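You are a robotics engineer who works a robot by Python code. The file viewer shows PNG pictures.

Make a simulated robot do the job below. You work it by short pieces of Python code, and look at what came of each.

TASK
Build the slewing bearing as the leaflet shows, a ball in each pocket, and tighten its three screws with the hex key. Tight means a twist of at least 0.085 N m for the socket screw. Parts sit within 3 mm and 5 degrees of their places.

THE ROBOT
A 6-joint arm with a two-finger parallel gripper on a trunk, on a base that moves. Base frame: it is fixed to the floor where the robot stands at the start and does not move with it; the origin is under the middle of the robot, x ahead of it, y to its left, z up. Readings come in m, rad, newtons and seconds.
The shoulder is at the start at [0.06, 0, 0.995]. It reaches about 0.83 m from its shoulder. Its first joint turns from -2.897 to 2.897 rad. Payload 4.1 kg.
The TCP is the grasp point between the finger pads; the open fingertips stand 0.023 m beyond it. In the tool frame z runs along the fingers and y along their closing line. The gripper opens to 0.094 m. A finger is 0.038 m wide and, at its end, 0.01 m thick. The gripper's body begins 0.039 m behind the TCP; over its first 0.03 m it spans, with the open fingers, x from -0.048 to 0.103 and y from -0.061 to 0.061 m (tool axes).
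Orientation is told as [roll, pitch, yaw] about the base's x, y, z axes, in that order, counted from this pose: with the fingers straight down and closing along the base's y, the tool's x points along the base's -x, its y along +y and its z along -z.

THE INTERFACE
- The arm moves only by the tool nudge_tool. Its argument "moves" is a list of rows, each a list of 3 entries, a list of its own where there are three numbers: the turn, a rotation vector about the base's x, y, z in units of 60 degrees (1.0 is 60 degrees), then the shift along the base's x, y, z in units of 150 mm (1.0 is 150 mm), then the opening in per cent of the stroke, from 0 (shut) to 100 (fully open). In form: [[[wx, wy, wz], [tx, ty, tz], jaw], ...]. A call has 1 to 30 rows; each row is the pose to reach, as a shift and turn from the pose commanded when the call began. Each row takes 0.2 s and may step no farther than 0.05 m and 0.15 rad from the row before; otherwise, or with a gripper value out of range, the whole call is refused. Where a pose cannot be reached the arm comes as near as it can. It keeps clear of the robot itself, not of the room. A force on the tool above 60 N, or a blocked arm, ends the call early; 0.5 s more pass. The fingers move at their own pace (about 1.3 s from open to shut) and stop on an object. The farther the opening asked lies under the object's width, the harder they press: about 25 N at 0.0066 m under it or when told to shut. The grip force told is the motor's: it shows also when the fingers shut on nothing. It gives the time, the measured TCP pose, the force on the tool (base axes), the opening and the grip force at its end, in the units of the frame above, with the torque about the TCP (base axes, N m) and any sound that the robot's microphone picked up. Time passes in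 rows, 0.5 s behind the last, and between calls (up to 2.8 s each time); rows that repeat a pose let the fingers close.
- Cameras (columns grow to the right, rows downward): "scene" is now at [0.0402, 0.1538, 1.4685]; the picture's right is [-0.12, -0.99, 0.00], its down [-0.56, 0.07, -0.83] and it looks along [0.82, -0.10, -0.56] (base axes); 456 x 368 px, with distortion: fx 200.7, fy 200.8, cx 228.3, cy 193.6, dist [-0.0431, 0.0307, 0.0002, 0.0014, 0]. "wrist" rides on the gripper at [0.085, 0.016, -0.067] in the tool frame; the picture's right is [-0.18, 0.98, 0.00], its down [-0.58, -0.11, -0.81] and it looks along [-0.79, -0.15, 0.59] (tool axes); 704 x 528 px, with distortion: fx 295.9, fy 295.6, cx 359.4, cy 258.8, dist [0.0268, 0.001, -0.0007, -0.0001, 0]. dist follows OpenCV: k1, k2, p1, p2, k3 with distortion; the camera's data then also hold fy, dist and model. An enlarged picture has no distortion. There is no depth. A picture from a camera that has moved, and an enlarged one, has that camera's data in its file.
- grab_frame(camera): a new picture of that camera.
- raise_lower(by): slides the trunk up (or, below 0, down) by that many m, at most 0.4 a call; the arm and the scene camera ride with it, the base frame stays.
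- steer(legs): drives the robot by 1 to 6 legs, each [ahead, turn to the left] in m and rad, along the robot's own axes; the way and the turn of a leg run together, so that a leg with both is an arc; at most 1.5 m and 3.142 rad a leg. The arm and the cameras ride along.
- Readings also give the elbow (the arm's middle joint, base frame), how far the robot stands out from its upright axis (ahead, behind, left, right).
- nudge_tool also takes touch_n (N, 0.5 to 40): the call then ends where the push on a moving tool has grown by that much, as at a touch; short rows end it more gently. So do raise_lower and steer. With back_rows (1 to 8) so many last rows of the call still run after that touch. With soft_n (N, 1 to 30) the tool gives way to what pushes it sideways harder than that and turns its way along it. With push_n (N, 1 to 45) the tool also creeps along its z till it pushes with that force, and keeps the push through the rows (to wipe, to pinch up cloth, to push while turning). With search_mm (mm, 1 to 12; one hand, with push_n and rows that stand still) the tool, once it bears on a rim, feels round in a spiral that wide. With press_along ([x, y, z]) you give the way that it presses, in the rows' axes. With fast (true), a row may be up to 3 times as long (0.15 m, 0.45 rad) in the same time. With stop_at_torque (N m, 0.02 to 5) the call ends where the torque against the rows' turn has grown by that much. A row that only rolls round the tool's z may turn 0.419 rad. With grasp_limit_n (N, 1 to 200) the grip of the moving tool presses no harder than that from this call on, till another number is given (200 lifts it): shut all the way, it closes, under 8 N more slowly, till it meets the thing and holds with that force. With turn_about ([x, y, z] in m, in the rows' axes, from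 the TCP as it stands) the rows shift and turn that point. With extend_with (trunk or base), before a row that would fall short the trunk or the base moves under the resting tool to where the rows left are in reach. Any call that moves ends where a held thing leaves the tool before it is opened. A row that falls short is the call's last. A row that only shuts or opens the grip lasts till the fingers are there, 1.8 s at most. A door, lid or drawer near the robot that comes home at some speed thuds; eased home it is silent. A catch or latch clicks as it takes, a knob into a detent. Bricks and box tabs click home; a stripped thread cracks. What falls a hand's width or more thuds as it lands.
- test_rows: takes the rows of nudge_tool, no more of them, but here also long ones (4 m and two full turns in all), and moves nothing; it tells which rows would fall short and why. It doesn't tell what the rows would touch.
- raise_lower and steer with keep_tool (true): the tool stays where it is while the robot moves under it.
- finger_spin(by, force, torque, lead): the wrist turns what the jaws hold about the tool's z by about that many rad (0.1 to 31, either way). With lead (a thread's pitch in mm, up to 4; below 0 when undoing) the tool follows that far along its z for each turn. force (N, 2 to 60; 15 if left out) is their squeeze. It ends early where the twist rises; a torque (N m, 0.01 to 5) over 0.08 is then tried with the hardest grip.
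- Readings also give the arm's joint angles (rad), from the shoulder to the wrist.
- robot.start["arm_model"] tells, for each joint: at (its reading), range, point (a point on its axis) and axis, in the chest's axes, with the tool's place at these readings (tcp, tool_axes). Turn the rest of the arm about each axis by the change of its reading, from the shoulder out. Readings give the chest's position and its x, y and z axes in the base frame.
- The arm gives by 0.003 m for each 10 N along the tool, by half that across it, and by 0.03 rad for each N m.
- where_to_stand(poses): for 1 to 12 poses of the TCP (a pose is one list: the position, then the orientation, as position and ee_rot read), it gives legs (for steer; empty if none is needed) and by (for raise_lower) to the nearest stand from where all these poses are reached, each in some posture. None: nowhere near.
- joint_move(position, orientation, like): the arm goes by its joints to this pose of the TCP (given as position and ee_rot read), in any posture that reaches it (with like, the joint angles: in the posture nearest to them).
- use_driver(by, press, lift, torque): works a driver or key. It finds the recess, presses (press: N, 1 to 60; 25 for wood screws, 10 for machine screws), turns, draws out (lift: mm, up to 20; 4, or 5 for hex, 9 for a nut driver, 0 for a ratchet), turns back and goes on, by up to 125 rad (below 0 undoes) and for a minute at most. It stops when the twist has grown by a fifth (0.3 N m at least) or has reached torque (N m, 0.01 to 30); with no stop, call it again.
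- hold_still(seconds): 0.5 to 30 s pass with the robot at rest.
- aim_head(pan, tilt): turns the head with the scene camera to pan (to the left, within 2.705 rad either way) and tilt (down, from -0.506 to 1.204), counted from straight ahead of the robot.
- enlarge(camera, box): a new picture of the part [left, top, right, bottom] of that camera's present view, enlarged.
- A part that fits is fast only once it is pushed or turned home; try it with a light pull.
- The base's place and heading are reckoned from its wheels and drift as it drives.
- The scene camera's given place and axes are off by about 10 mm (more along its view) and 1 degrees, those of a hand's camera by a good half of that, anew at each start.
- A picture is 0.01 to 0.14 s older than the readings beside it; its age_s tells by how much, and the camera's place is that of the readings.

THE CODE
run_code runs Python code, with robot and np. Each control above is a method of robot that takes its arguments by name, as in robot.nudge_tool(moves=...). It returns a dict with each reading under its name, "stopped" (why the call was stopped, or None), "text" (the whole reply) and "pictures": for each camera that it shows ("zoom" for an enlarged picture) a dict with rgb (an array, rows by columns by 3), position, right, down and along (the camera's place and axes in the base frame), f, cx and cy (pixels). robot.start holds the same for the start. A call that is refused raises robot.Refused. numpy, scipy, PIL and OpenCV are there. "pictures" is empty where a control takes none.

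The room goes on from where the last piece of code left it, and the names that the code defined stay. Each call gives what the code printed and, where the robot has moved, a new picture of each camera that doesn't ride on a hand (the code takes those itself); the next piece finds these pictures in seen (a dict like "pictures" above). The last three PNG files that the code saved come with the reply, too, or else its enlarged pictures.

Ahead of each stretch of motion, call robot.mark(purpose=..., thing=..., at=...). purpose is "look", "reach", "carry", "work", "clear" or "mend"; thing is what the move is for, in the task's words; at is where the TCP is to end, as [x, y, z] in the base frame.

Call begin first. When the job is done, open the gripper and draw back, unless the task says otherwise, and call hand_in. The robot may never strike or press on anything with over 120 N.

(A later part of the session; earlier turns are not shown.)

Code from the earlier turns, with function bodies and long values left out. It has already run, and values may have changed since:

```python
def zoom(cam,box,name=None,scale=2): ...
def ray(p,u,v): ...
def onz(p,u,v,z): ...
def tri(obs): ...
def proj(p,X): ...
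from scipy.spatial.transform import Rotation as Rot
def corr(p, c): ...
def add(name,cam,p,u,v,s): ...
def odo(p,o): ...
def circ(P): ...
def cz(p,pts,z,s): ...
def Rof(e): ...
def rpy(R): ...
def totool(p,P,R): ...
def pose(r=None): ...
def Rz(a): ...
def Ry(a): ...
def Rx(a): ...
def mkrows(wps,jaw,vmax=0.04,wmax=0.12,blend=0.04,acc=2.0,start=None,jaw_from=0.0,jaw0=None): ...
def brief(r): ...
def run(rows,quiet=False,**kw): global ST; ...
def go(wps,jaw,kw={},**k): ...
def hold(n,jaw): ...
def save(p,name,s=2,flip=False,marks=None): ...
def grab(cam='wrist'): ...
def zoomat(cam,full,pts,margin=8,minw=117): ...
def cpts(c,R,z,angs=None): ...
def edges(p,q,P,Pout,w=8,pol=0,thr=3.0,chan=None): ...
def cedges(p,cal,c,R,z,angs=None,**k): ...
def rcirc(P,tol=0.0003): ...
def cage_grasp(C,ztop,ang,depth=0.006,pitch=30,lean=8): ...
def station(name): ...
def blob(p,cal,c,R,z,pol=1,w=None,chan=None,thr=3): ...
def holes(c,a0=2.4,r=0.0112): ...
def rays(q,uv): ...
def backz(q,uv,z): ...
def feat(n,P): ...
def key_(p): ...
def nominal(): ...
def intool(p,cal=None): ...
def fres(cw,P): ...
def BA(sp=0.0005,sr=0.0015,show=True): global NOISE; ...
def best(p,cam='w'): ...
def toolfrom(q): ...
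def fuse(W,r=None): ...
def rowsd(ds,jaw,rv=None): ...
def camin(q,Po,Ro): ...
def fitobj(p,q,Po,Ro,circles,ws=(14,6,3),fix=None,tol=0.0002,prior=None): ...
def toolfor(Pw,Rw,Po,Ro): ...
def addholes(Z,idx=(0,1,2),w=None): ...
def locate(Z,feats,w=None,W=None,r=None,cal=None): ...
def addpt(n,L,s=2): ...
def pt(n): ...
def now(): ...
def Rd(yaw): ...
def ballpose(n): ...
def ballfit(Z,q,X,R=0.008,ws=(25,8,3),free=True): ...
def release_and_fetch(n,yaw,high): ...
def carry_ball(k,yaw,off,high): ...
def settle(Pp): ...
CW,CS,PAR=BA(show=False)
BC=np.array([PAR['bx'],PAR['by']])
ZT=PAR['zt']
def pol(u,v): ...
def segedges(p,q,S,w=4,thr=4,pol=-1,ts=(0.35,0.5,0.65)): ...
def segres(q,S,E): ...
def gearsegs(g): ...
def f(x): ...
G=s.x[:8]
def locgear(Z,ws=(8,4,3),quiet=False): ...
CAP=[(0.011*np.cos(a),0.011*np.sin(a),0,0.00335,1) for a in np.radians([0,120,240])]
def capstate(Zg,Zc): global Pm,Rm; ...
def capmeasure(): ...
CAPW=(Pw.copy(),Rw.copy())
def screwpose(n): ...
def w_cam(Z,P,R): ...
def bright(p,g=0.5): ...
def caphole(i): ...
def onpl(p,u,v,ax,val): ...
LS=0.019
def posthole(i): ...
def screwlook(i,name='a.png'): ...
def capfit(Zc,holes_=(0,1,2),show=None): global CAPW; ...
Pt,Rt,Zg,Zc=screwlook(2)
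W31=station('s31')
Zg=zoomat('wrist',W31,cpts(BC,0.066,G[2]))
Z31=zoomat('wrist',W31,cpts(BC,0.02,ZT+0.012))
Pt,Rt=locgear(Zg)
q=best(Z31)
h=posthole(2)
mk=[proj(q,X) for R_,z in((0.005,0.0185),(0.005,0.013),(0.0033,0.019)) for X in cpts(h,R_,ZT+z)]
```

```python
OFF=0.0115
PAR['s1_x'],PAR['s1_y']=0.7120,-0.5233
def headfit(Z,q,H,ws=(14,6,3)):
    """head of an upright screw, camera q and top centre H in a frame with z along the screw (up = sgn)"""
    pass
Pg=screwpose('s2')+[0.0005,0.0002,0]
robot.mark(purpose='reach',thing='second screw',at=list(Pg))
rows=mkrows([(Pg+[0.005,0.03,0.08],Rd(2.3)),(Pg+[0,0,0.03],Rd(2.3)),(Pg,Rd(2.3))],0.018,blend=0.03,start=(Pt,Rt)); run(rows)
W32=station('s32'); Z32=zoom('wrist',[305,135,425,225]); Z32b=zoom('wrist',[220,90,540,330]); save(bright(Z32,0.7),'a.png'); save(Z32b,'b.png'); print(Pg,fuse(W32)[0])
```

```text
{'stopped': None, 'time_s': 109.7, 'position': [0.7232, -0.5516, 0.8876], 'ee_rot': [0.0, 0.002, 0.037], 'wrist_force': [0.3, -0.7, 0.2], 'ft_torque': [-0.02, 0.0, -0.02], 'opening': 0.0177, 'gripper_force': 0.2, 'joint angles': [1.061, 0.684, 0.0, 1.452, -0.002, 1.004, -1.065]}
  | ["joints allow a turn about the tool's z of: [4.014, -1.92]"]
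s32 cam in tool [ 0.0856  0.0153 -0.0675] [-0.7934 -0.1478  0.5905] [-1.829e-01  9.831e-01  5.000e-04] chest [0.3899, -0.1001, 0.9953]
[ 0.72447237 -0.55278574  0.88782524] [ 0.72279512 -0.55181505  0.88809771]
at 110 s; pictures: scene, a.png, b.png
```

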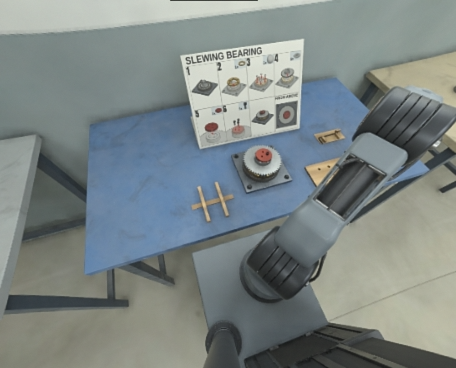

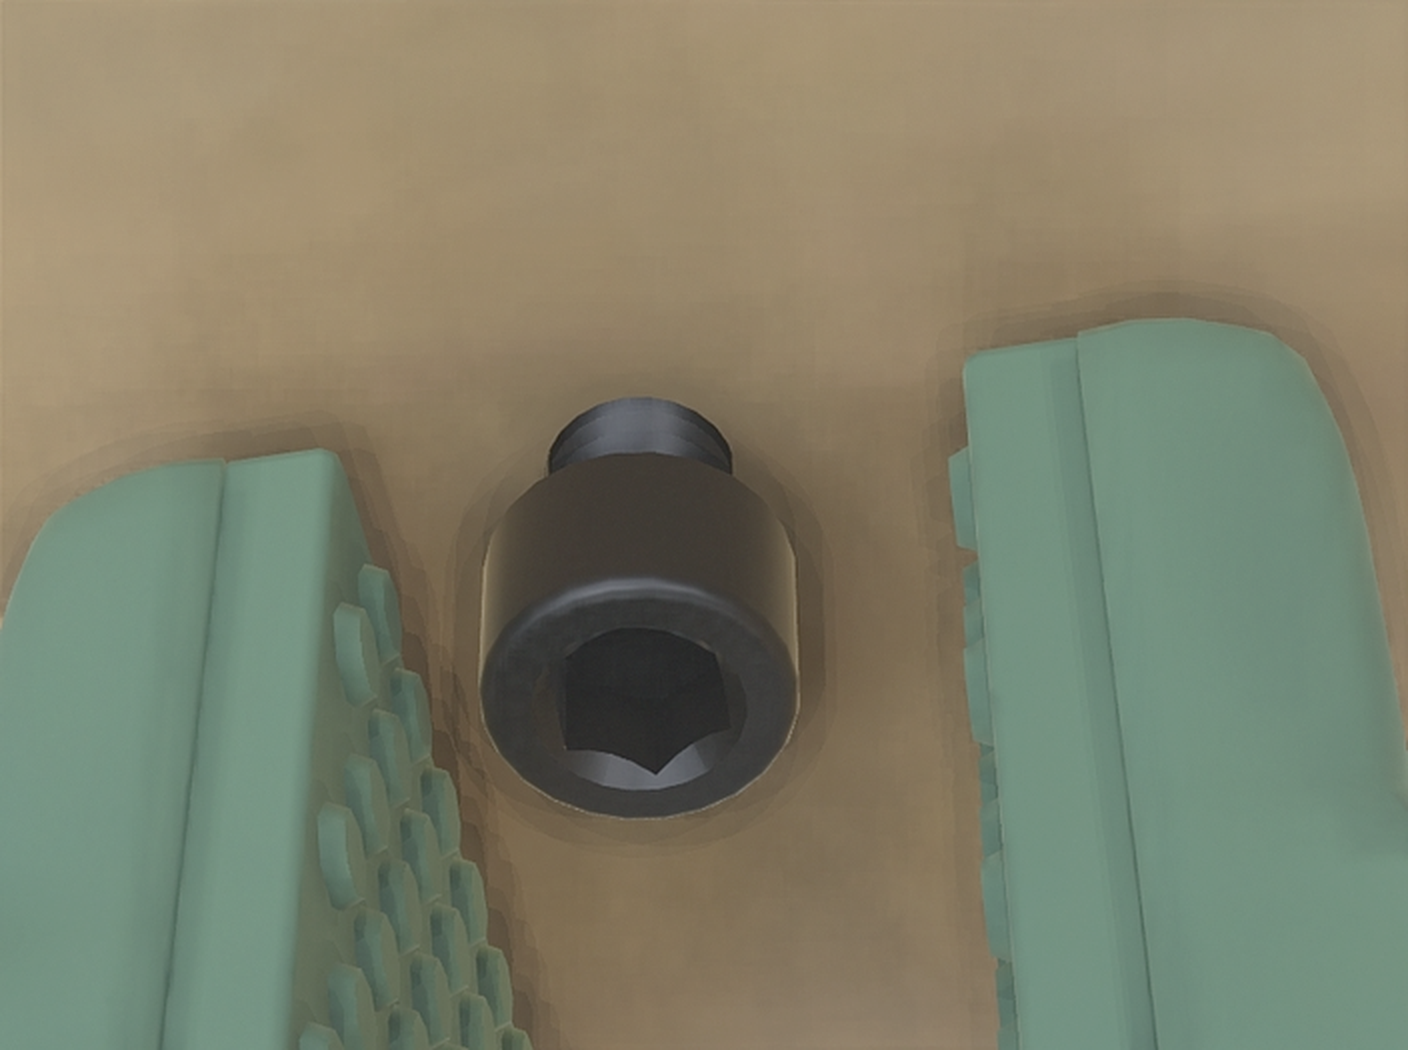

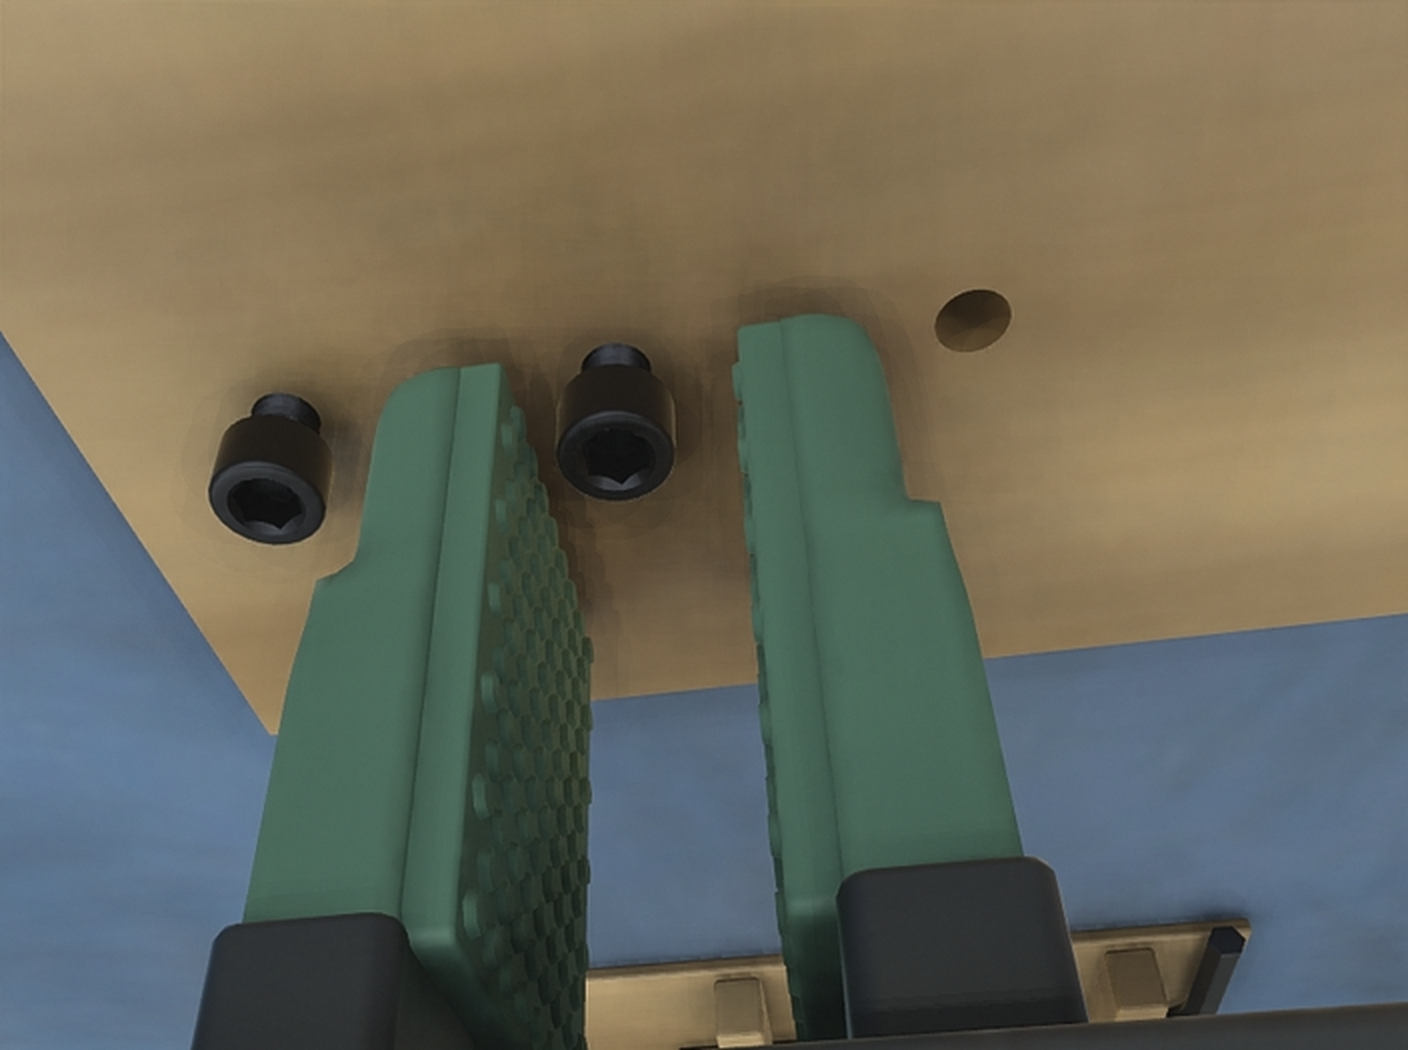

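```python
Pt,Rt=fuse(W32); q=w_cam(Z32,Pt,Rt)
Hw=onz(q,641/2,707/2,0.8699); Hs=Rt.T@(Hw-Pt); print('head top',Hw,'in tool',Hs)
qb=w_cam(Z32b,Pt,Rt); print('board hole',cz(qb,[(935,326),(978,289),(1011,316),(967,352)],0.8590,2))
dd=Rt@np.array([Hs[0]-OFF,Hs[1],0])
run(rowsd([dd],0.018)+rowsd([dd],0.0))
Pt,Rt=now()
def screw_in_tool(Z,H,ws=(14,6,3),show=None):
    # far half of the head's top rim and the socket's chamfer rim, height taken as known
    Ro=np.diag([-1.,1,-1])
    P_,R_,mk=fitobj(bright(Z,0.5),intool(Z),H,Ro,[(0,0,-0.00035,0.00487,1,np.arange(-70,45,4)),(0,0,-0.006,0.005,1,np.arange(120,240,4)),(0,0,0,0.0033,0,np.arange(-50,50,4))],ws=ws,prior=[.003,.003,.00003,.0001,.0001,.0001])
    if show: save(bright(Z,0.6),show,marks=mk)
    return P_
Z=zoom('wrist',[305,135,425,225]); Hs=screw_in_tool(Z,np.array([OFF,0,Hs[2]-0.0002]),show='b.png'); print('in tool',Hs)
Rp=Rd(70); Pp=caphole(1)+[0,0,0.0045+LS]-Rp@np.array([Hs[0],0,Hs[2]])
robot.mark(purpose='carry',thing='second screw',at=list(Pp-[0,0,0.0125]))
rows=mkrows([(Pt+[0,0,0.075],Rt),(Pp+[0,0,0.028],Rp),(Pp,Rp)],0.0,blend=0.022,start=(Pt,Rt))
rows=rowsd([[0,0,0.003]],0.0)+rows+[rows[-1]]; print(len(rows))
run(rows)
Pt,Rt,Zg,Zc=screwlook(1)
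```

```text
head top [ 0.71240573 -0.55384664  0.8699    ] in tool [ 0.01043045 -0.00162361  0.0182152 ]
board hole (array([ 0.7111, -0.5236]), np.float64(0.0031), 1e-05)
{'stopped': None, 'time_s': 110.5, 'position': [0.7238, -0.5536, 0.8886], 'ee_rot': [0.0, 0.002, 0.037], 'wrist_force': [0.5, -0.1, 0.4], 'ft_torque': [0.03, 0.0, 0.02], 'opening': 0.0082, 'gripper_force': 25.1, 'joint angles': [1.061, 0.691, 0.0, 1.44, -0.002, 1.011, -1.065]}
  | ["joints allow a turn about the tool's z of: [4.014, -1.92]"]
fit: n 69 inliers 68 median mm 0.033
in tool [ 0.01133198 -0.00021051  0.01861531]
17
{'stopped': None, 'time_s': 114.1, 'position': [0.7847, -0.1766, 0.9705], 'ee_rot': [-0.002, 0.0, 1.227], 'wrist_force': [0.3, 0.1, -1.1], 'ft_torque': [0.02, 0.02, -0.02], 'opening': 0.0082, 'gripper_force': 24.8, 'joint angles': [0.262, 0.031, 0.0, 2.136, 0.0, 0.974, -1.456]}
  | ["joints allow a turn about the tool's z of: [4.363, -1.571]"]
gear edges 333 inliers 330 [-0.0003  0.0005  0.0028 -0.0009  0.0005 -0.0002]
tip - post hole mm [ 0.42 -1.12 11.94]
at 114 s; pictures: scene, b.png, a.png
```

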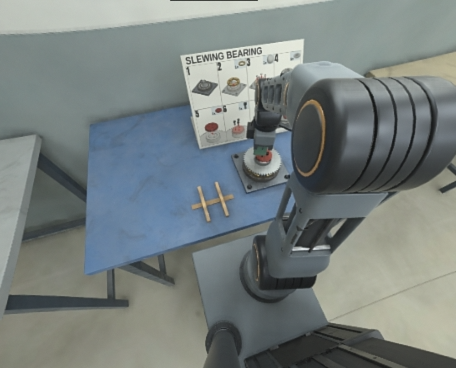

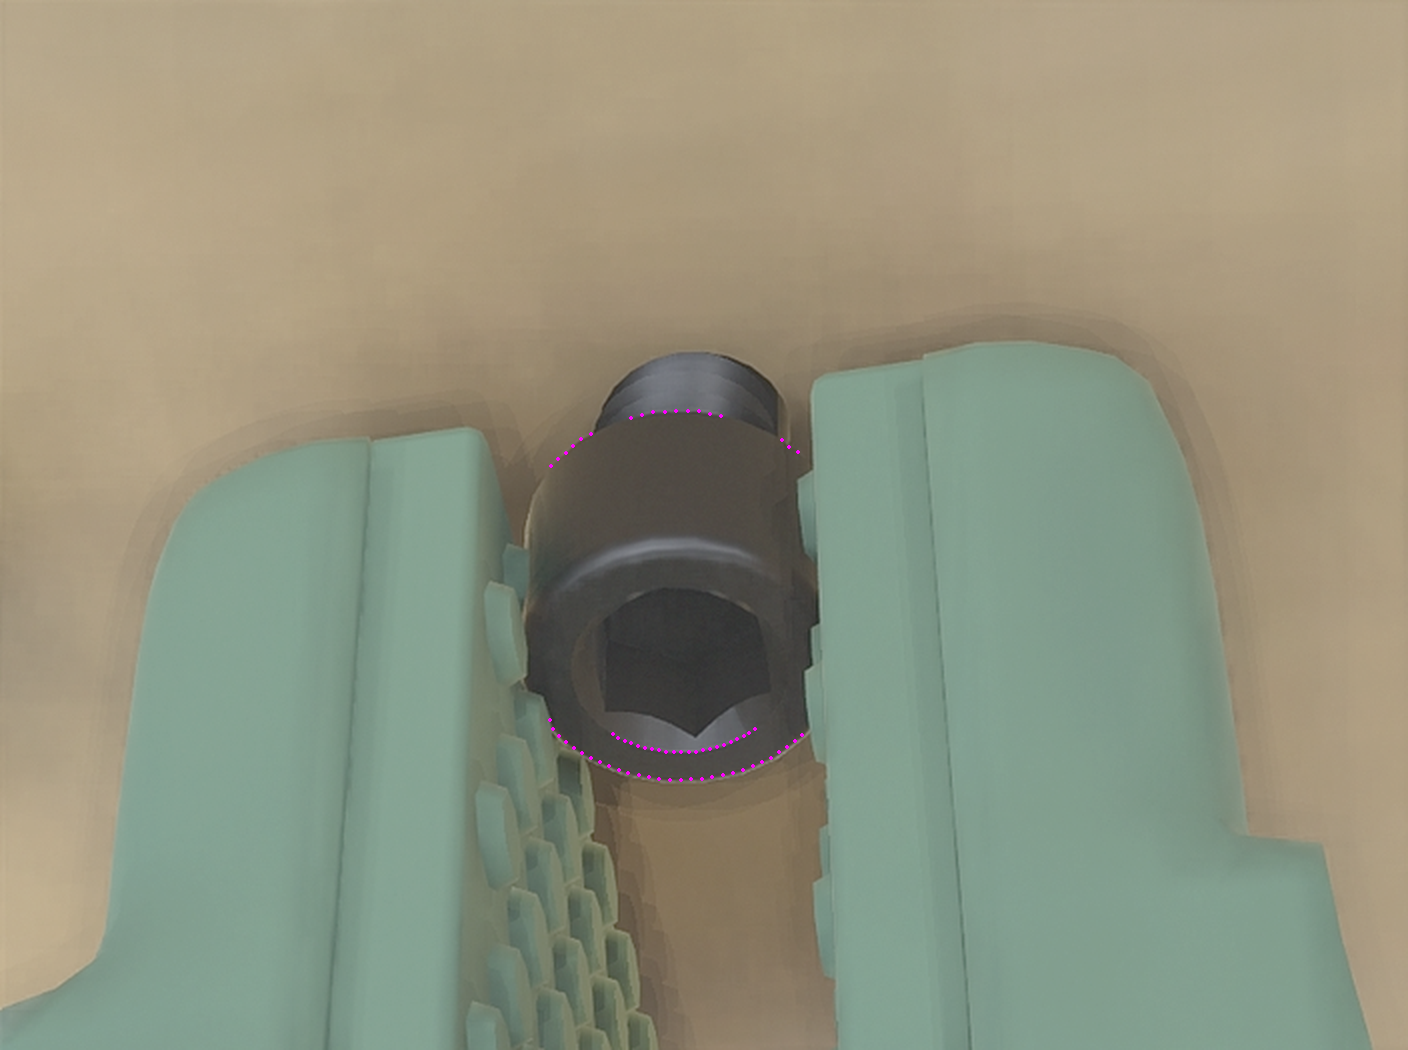

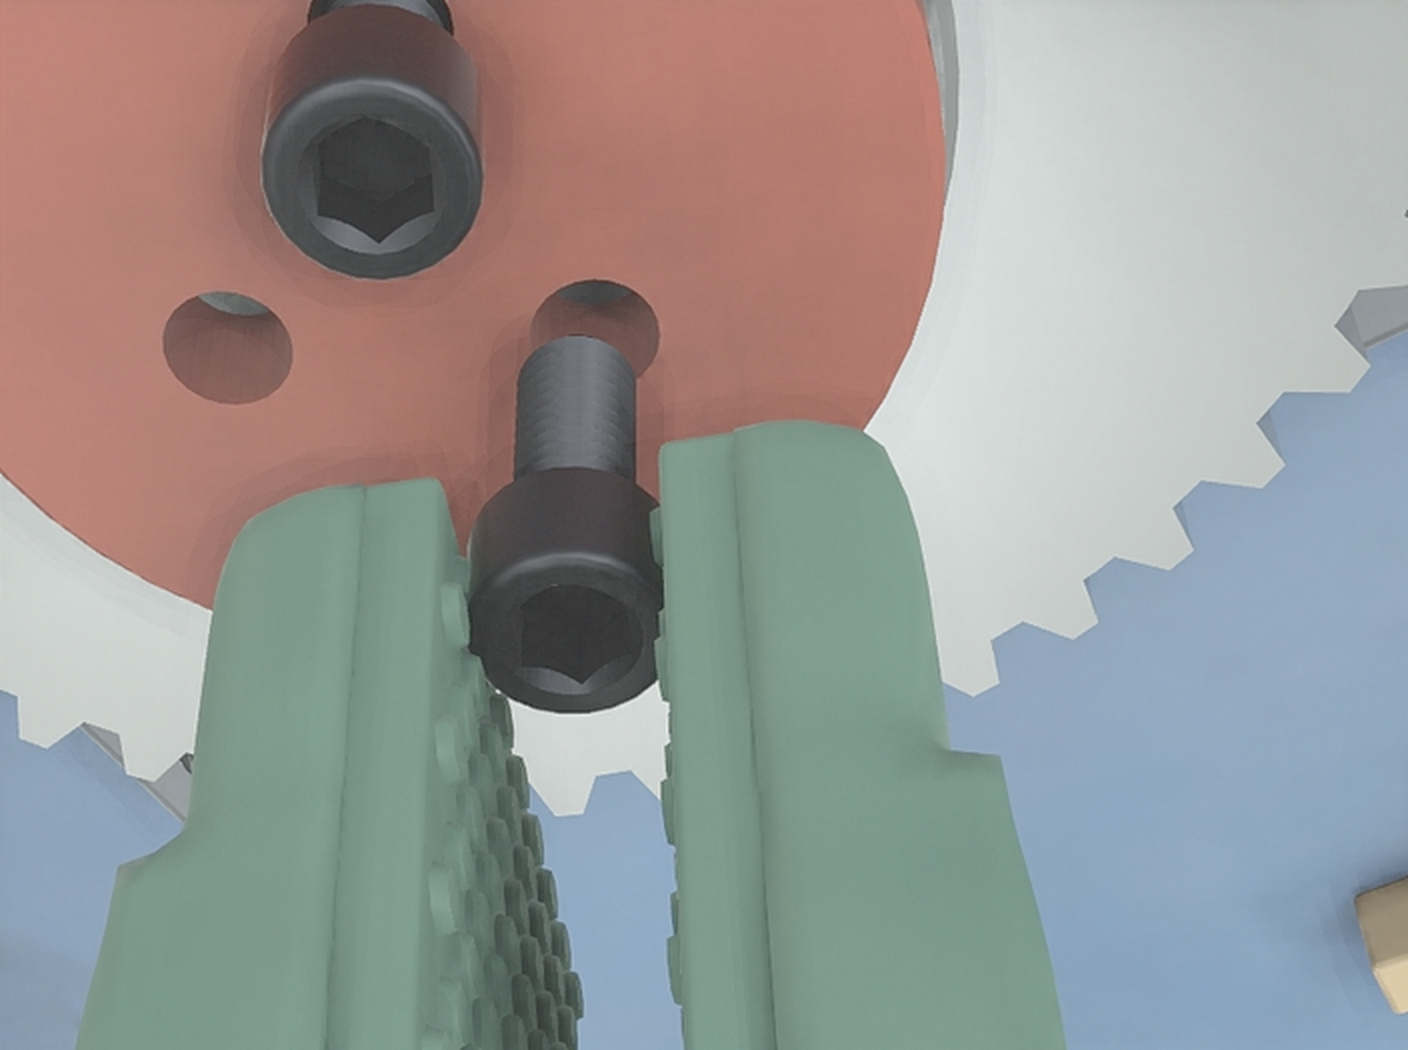

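```python
capfit(Zc,(0,))
T=intool(Zc); te=onpl(T,577/2,337/2,2,Hs[2]+0.0184); print('tip near edge',te)
yt=np.mean([onpl(T,517/2,385/2,2,Hs[2]+0.018)[1],onpl(T,636/2,378/2,2,Hs[2]+0.018)[1]]); print('tip y',yt)
Hs=screw_in_tool(Zc,Hs,ws=(6,3)); print(Hs)
def feed(i,Pt,Rt,tipt):
    tip=Pt+Rt@tipt; d1=((caphole(i)+posthole(i))/2-tip)*[1,1,0]; d2=(posthole(i)-tip)*[1,1,0]; h=tip[2]-ZT; print(d1,d2,h)
    rows=rowsd([d1+[0,0,-(h-k)] for k in(0.0105,0.009,0.0075,0.0055)]+[d2+[0,0,-(h-k)] for k in(0.0035,0.002,0.001,0,-0.001,-0.002)],0.0)
    run(rows,touch_n=4)
feed(1,Pt,Rt,np.array([Hs[0],yt,Hs[2]+LS]))
Pt,Rt,Zg,Zc=screwlook(1)
```

```text
fit: n 45 inliers 42 median mm 0.016
cap error mm [-0.63  0.21 -0.15] deg -3.66 holes [array([-0.61, -0.49]), array([-0.03,  0.58]), array([-1.25,  0.55])]
tip near edge [0.01444046 0.00067278 0.03701531]
tip y 0.0002663962973774997
fit: n 76 inliers 75 median mm 0.017
[ 0.01134331 -0.00022828  0.01861931]
[ 1.08152178e-05  1.26147154e-03 -0.00000000e+00] [ 2.82465920e-05  9.69996502e-04 -0.00000000e+00] 0.011938417447223904
{'stopped': "stopped in row 10: the force on the tool changed by as much as was asked; the commanded pose now lies on the row's line, as far along as the tool got", 'time_s': 116.8, 'position': [0.7854, -0.1743, 0.9572], 'ee_rot': [0.002, 0.0, 1.226], 'wrist_force': [-2.4, 1.1, 0.6], 'ft_torque': [0.06, 0.05, -0.04], 'opening': 0.0082, 'gripper_force': 25.0, 'joint angles': [0.258, 0.052, 0.0, 2.154, 0.0, 0.935, -1.45]}
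  | ["joints allow a turn about the tool's z of: [4.363, -1.571]", "stopped in row 10: the force on the tool changed by as much as was asked; the commanded pose now lies on the row's line, as far along as the tool got"]
gear edges 334 inliers 321 [-0.0023  0.0001  0.0009 -0.0001  0.0006 -0.0008]
tip - post hole mm [-0.21  0.13 -1.32]
at 117 s; pictures: scene, a.png
```

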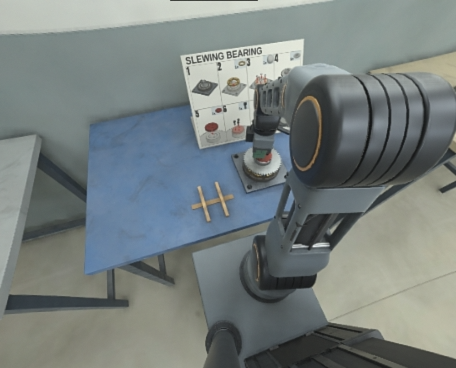

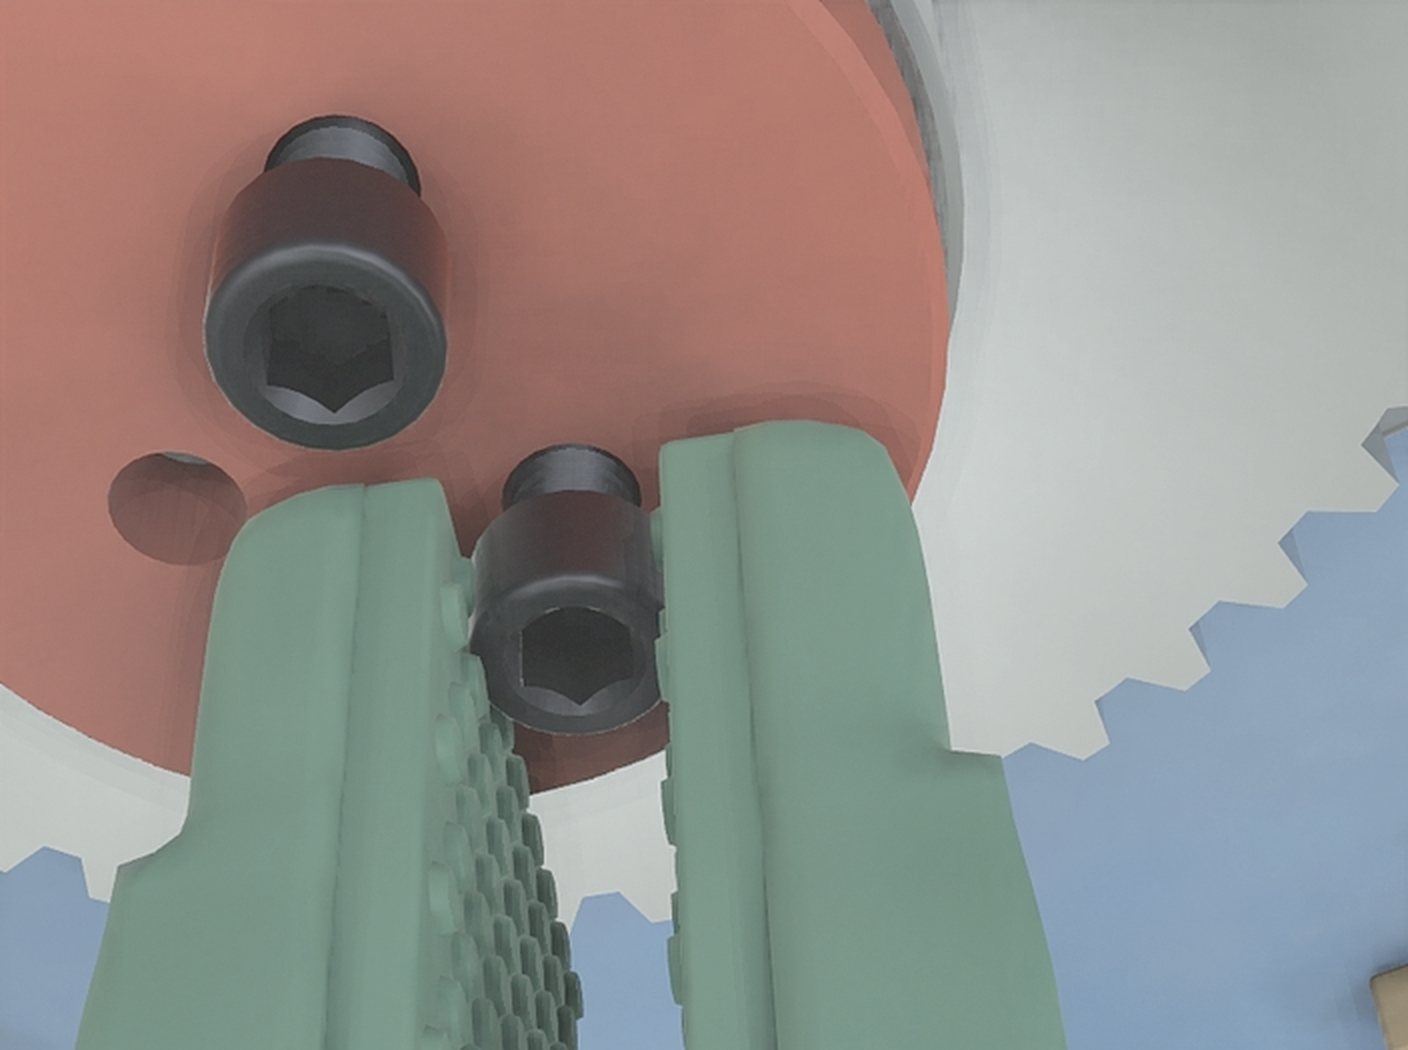

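```python
robot.mark(purpose='clear',thing='second screw',at=list(Pt+[0,0,0.03]))
run(hold(1,0.016),quiet=True)
P,R=now()
run(mkrows([(P+[0,0,0.018],R),(P+[0.0,-0.006,0.036],Rd(58))],0.017,blend=0.008,acc=1,start=(P,R)))
W33=station('s33'); Zg=zoomat('wrist',W33,cpts(BC,0.066,G[2])); Z33=zoomat('wrist',W33,cpts(BC,0.028,ZT+0.012)); Pt,Rt=locgear(Zg)
def overlay(Z,name,dz=(0,0,0),idx=(0,1,2)):
    q=best(Z); mk=[proj(q,X) for i in idx for R_,z in((0.005,0.0185),(0.0033,0.019)) for X in cpts(posthole(i),R_,ZT+z+dz[i])]
    save(bright(Z,0.6),name,marks=mk)
overlay(Z33,'a.png',idx=(1,2))
def capfit(Zc,holes_=(0,1,2),show=None):
    global CAPW
    q=best(Zc); az=np.degrees(np.arctan2(*(q['position'][:2]-BC)[::-1]))-PAR['ha']
    C=[CAP[i] for i in holes_]+[(0,0,0,0.0261,0,az+np.arange(-55,55,3)),(0,0,0,0.0261,0,az+180+np.arange(-50,50,3))]
    p2=dict(Zc); p2['rgb']=np.clip(Zc['rgb'].astype(float)*2,0,255)
    Pw,Rw,m2=fitobj(p2,q,np.r_[CAPW[0][:2],ZT+0.00785],CAPW[1],C,ws=(9,4,3),prior=[.003,.003,.000005,.00005,.00005,.05])
    CAPW=(Pw,Rw); print('cap error mm',((Pw-np.r_[BC,ZT+0.008])*1000).round(2),'deg',round(Rot.from_matrix(Rw).as_euler('xyz',degrees=True)[2]-PAR['ha'],2),'holes',[((caphole(i)-posthole(i))[:2]*1000).round(2) for i in range(3)])
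    if show: save(bright(Zc,0.6),show,marks=m2)
CAPW=(np.r_[BC+[-0.00043,-0.00083],ZT+0.00785],Rz(PAR['ha'])); capfit(Z33,(0,),'b.png')
```

```text
{'stopped': None, 'time_s': 118.9, 'position': [0.7862, -0.1815, 0.9924], 'ee_rot': [-0.001, 0.001, 1.009], 'wrist_force': [0.0, -0.1, 0.3], 'ft_torque': [0.0, -0.01, 0.02], 'opening': 0.0165, 'gripper_force': 0.1, 'joint angles': [0.278, 0.003, 0.0, 2.091, 0.0, 1.047, -1.253]}
  | ["joints allow a turn about the tool's z of: [4.189, -1.745]"]
s33 cam in tool [ 0.0851  0.0158 -0.0667] [-0.7937 -0.1485  0.59  ] [-1.839e-01  9.830e-01 -1.000e-04] chest [0.3898, -0.0999, 0.9953]
gear edges 341 inliers 338 [ 0.0012  0.001   0.0022 -0.0009  0.0006  0.0004]
fit: n 81 inliers 60 median mm 0.022
cap error mm [-0.36  0.15 -0.14] deg -2.14 holes [array([-0.33, -0.26]), array([-0.01,  0.38]), array([-0.72,  0.33])]
at 119 s; pictures: scene, a.png, b.png
```

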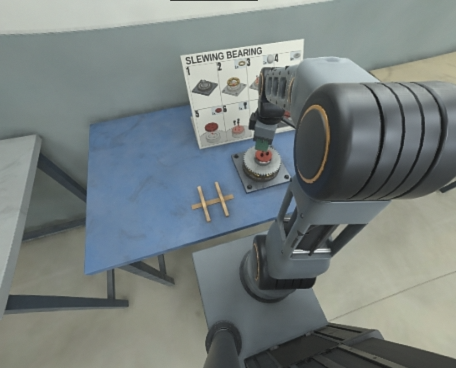

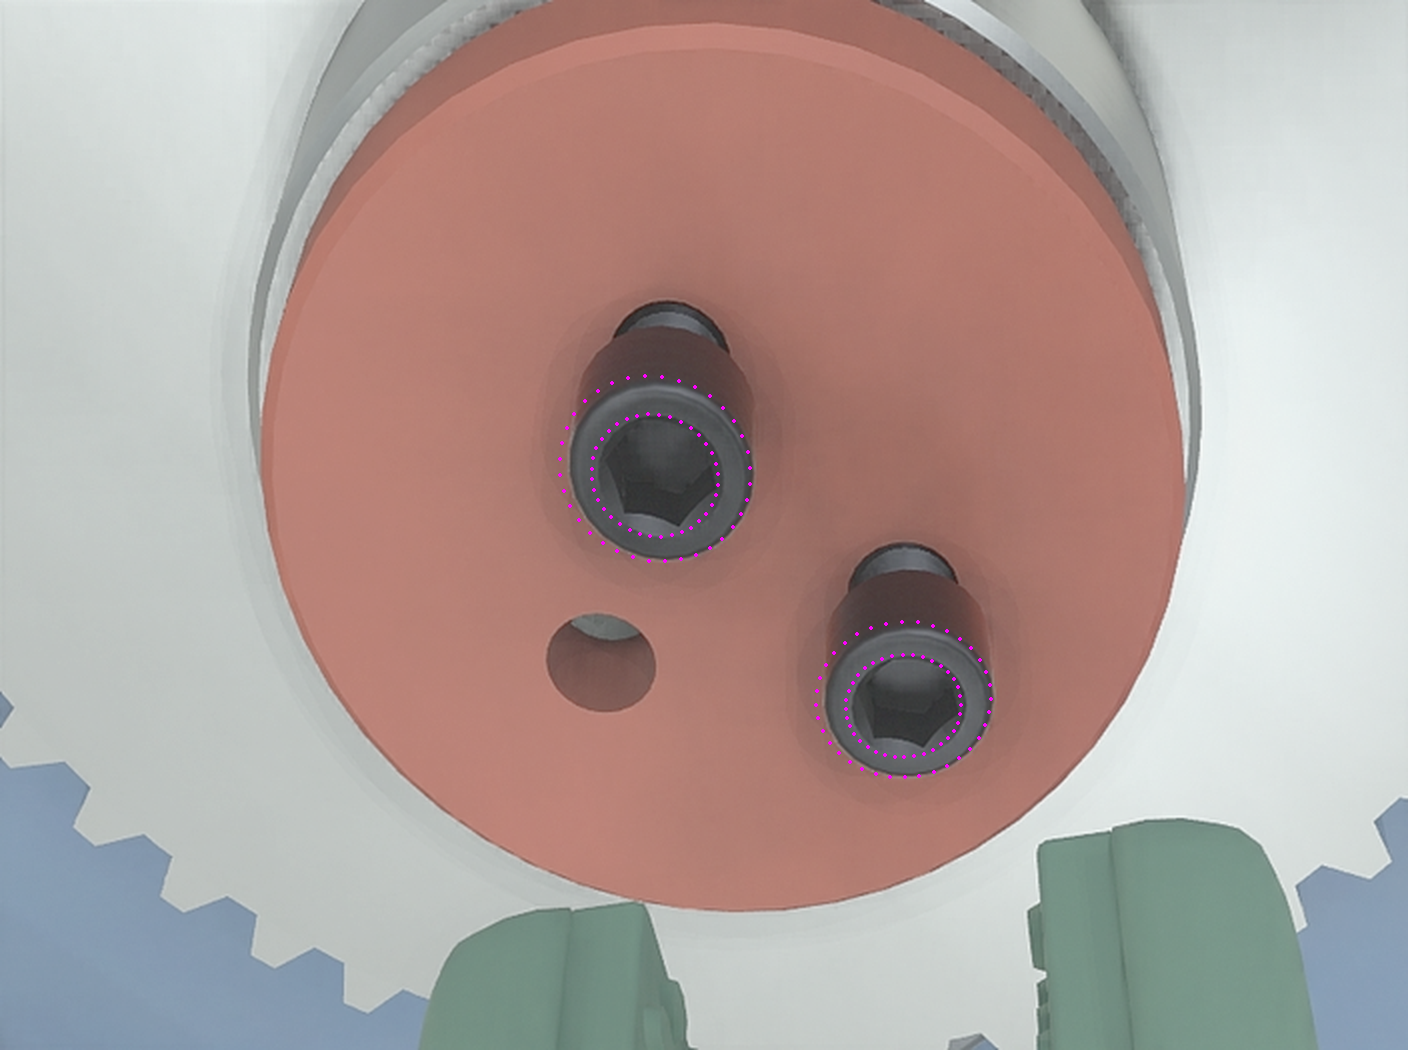

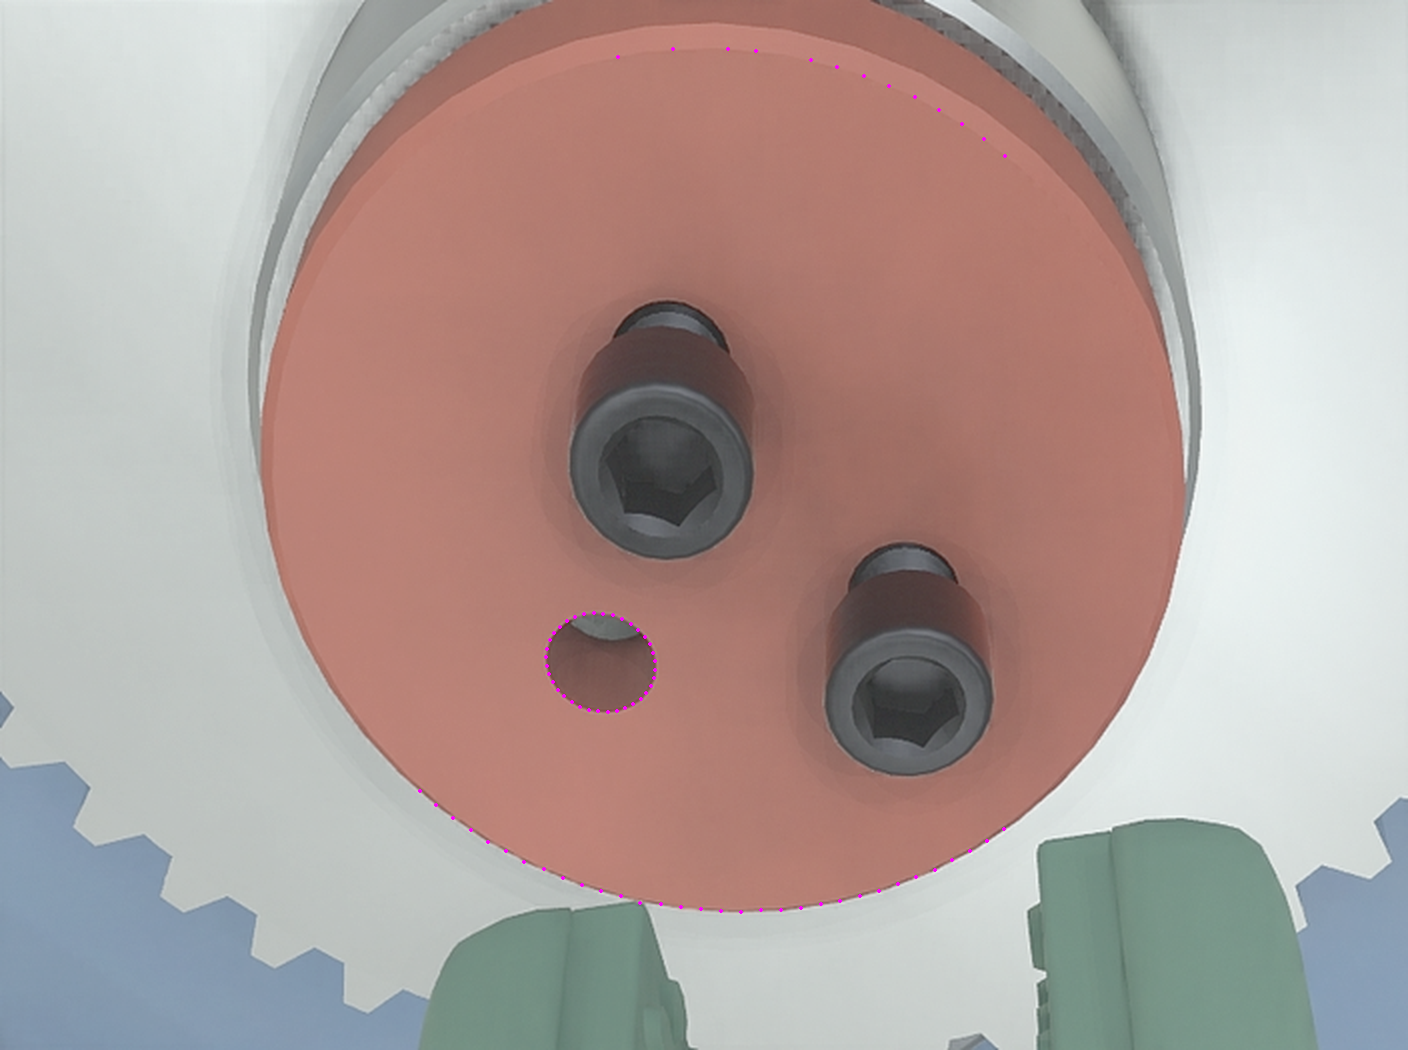

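```python
Pg=screwpose('s3')+[0.0002,0,0]
robot.mark(purpose='reach',thing='third screw',at=list(Pg))
rows=mkrows([(Pg+[0.005,0.04,0.08],Rd(5)),(Pg+[0,0,0.03],Rd(2.3)),(Pg,Rd(2.3))],0.018,blend=0.03,start=(Pt,Rt)); run(rows)
W34=station('s34'); Z34=zoom('wrist',[305,135,425,225]); Z34b=zoom('wrist',[300,70,620,310]); save(Z34b,'b.png'); Pt,Rt=fuse(W34); print(Pg,Pt)
H=screw_in_tool(Z34,Rt.T@(np.array([0.7139,-0.5836,0.8699])-Pt),ws=(45,20,8,3),show='a.png'); print('in tool',H,Pt+Rt@H)
```

```text
{'stopped': None, 'time_s': 122.2, 'position': [0.7266, -0.5825, 0.8879], 'ee_rot': [-0.003, 0.004, 0.048], 'wrist_force': [0.0, 0.5, 1.0], 'ft_torque': [0.0, 0.0, -0.04], 'opening': 0.0185, 'gripper_force': 0.0, 'joint angles': [1.084, 0.773, 0.0, 1.293, -0.005, 1.073, -1.094]}
  | ["joints allow a turn about the tool's z of: [4.014, -1.92]"]
s34 cam in tool [ 0.0839  0.0161 -0.0656] [-0.7921 -0.1505  0.5915] [-0.1857  0.9826  0.0013] chest [0.3898, -0.1, 0.9953]
[ 0.72539716 -0.58308356  0.88780949] [ 0.72698692 -0.5823934   0.88738274]
fit: n 76 inliers 76 median mm 0.022
in tool [ 0.01166371 -0.00038386  0.01878539] [ 0.71527837 -0.58340848  0.86864883]
at 122 s; pictures: scene, b.png, a.png
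```

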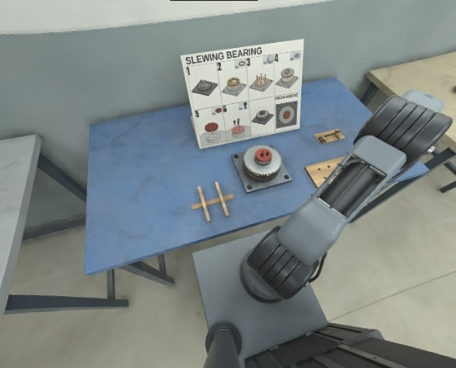

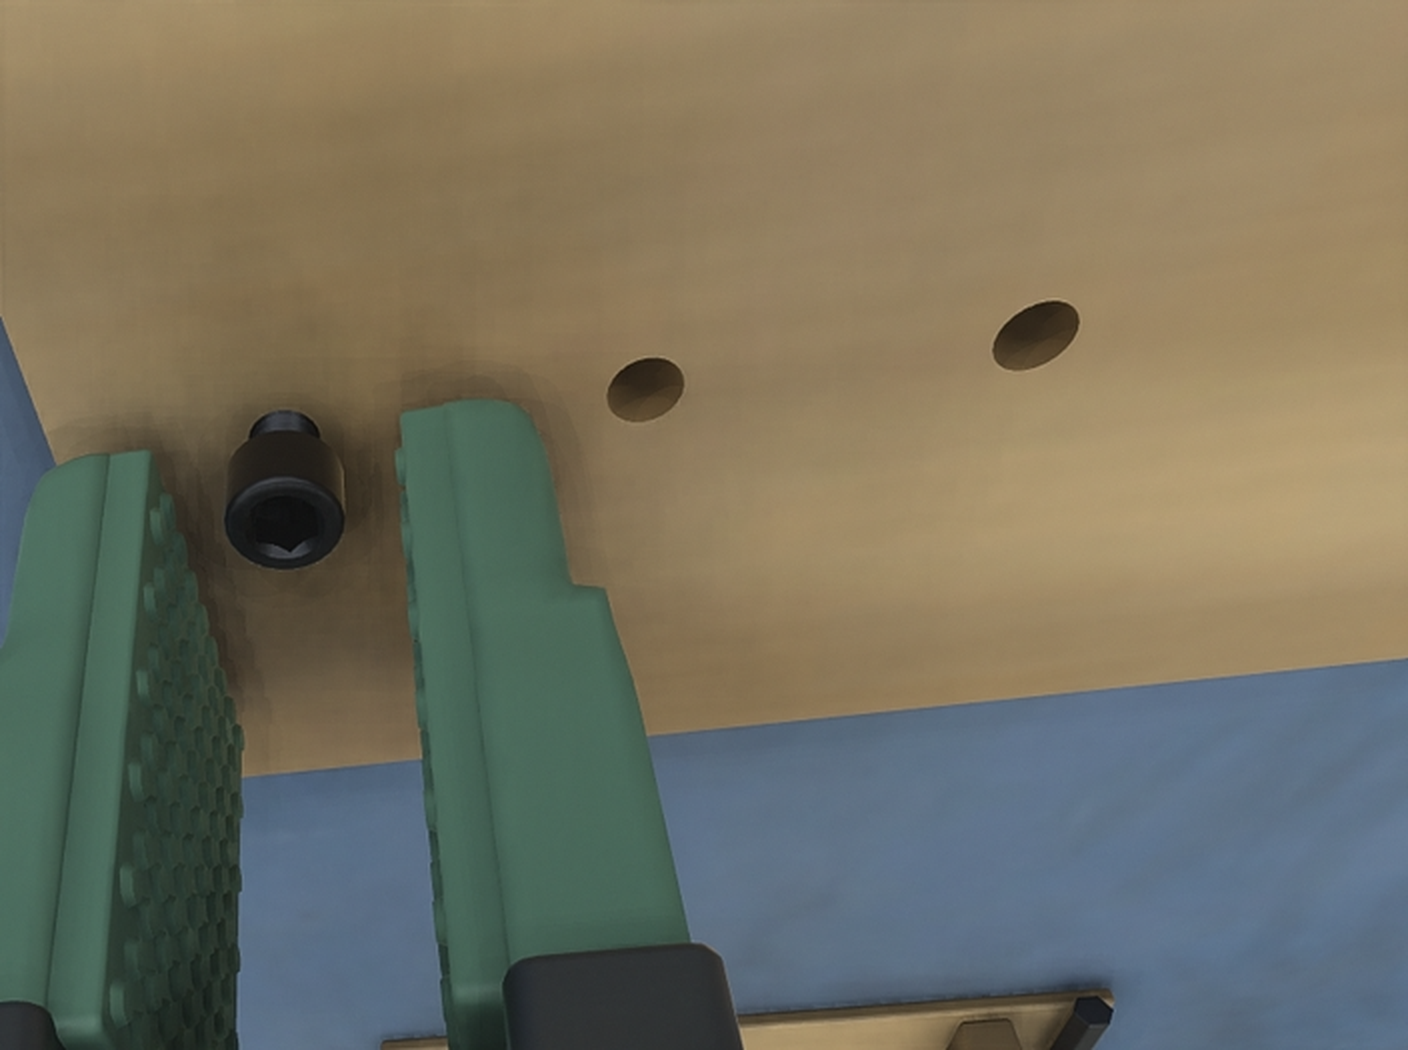

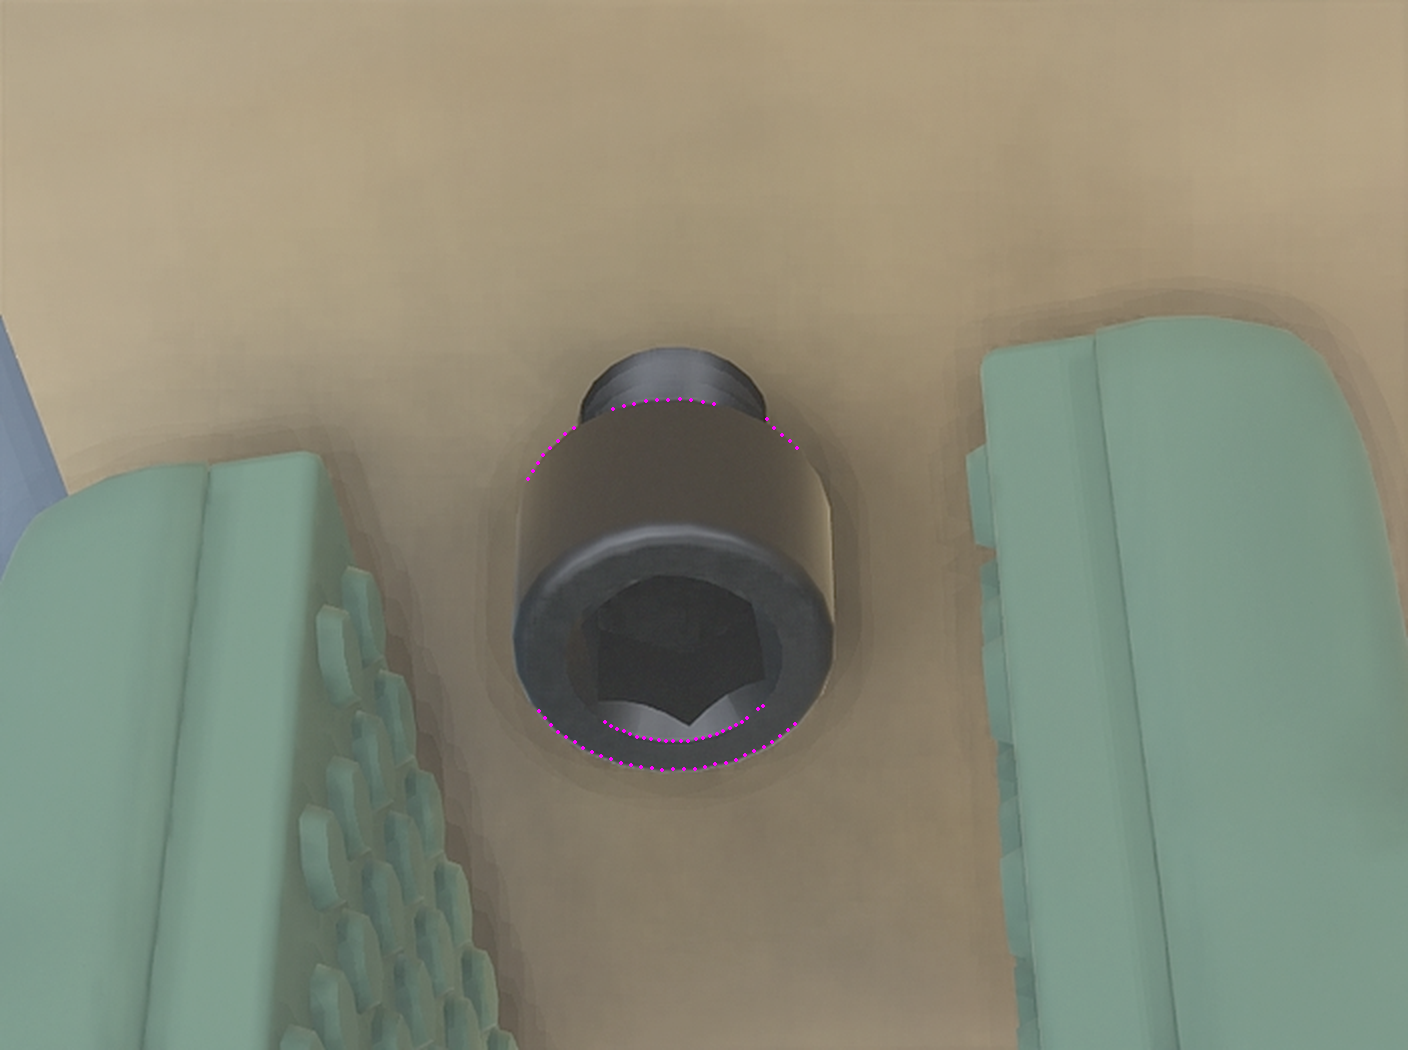

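```python
BH=[(0,0,0,0.00305,1),(0,-0.03,0,0.00305,1),(0,-0.06,0,0.00305,1)]
qb=w_cam(Z34b,Pt,Rt); h1=onz(qb,1036/2,335/2,0.859)
Pb_,Rb_,mk=fitobj(Z34b,intool(Z34b),Rt.T@(h1-Pt),Rt.T@Rz(2.3),BH[:2],ws=(6,3),prior=[.003,.003,.003,.001,.001,.02])
print('hole1 world',Pt+Rt@Pb_,'head 3 in tool',Pb_+Rb_@[0,-0.06,0.0109])
Hb=Pb_+Rb_@[0,-0.06,0.0109]
run(rowsd([Rt@np.array([0,H[1],-0.0003])],0.0))
Pt,Rt=now()
def screw_in_tool(Z,H,ws=(14,6,3),show=None):
    Ro=np.diag([-1.,1,-1])
    P_,R_,mk=fitobj(bright(Z,0.5),intool(Z),H,Ro,[(0,0,-0.00035,0.00487,1,np.arange(-70,45,4)),(0,0,-0.006,0.005,1,np.arange(120,240,4)),(0,0,0,0.0033,0,np.arange(-50,50,4))],ws=ws,prior=[.003,.003,.000002,.00001,.00001,.00001])
    if show: save(bright(Z,0.6),show,marks=mk)
    return P_
Z=zoom('wrist',[305,135,425,225]); Hs=screw_in_tool(Z,np.array([Hb[0],0,Hb[2]]),ws=(25,8,3)); print('in tool',Hs)
Rp=Rd(2.3); Pp=posthole(0)+[-0.0002,-0.0002,0.0125+LS]-Rp@np.array([Hs[0],0,Hs[2]])
robot.mark(purpose='carry',thing='third screw',at=list(Pp-[0,0,0.0125]))
rows=mkrows([(Pt+[0,0,0.075],Rt),(Pp+[0.003,0,0.028],Rp),(Pp,Rp)],0.0,blend=0.022,start=(Pt,Rt))
rows=rowsd([[0,0,0.003]],0.0)+rows+[rows[-1]]; print(len(rows))
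run(rows)
Pt,Rt,Zg,Zc=screwlook(0)
```

```text
fit: n 72 inliers 72 median mm 0.013
hole1 world [ 0.71189247 -0.5234426   0.85860548] head 3 in tool [ 0.01261443 -0.00032223  0.01790585]
{'stopped': None, 'time_s': 122.9, 'position': [0.7262, -0.5823, 0.8877], 'ee_rot': [-0.003, 0.004, 0.048], 'wrist_force': [0.4, 0.4, 0.0], 'ft_torque': [-0.02, 0.0, -0.01], 'opening': 0.0084, 'gripper_force': 25.1, 'joint angles': [1.084, 0.773, 0.0, 1.293, -0.005, 1.075, -1.094]}
  | ["joints allow a turn about the tool's z of: [4.014, -1.92]"]
fit: n 71 inliers 67 median mm 0.049
in tool [ 1.23867375e-02 -5.44427631e-05  1.79061474e-02]
17
{'stopped': None, 'time_s': 126.5, 'position': [0.8114, -0.1953, 0.9696], 'ee_rot': [0.001, 0.001, 0.036], 'wrist_force': [0.8, -0.4, 0.0], 'ft_torque': [0.01, 0.01, -0.04], 'opening': 0.0084, 'gripper_force': 24.6, 'joint angles': [0.295, 0.113, 0.0, 2.037, 0.002, 0.991, -0.3]}
  | ["joints allow a turn about the tool's z of: [3.316, -2.618]"]
gear edges 315 inliers 310 [-0.0002  0.0004  0.001   0.     -0.0003  0.0004]
tip - post hole mm [-1.2  -0.38 12.25]
at 127 s; pictures: scene, a.png
```

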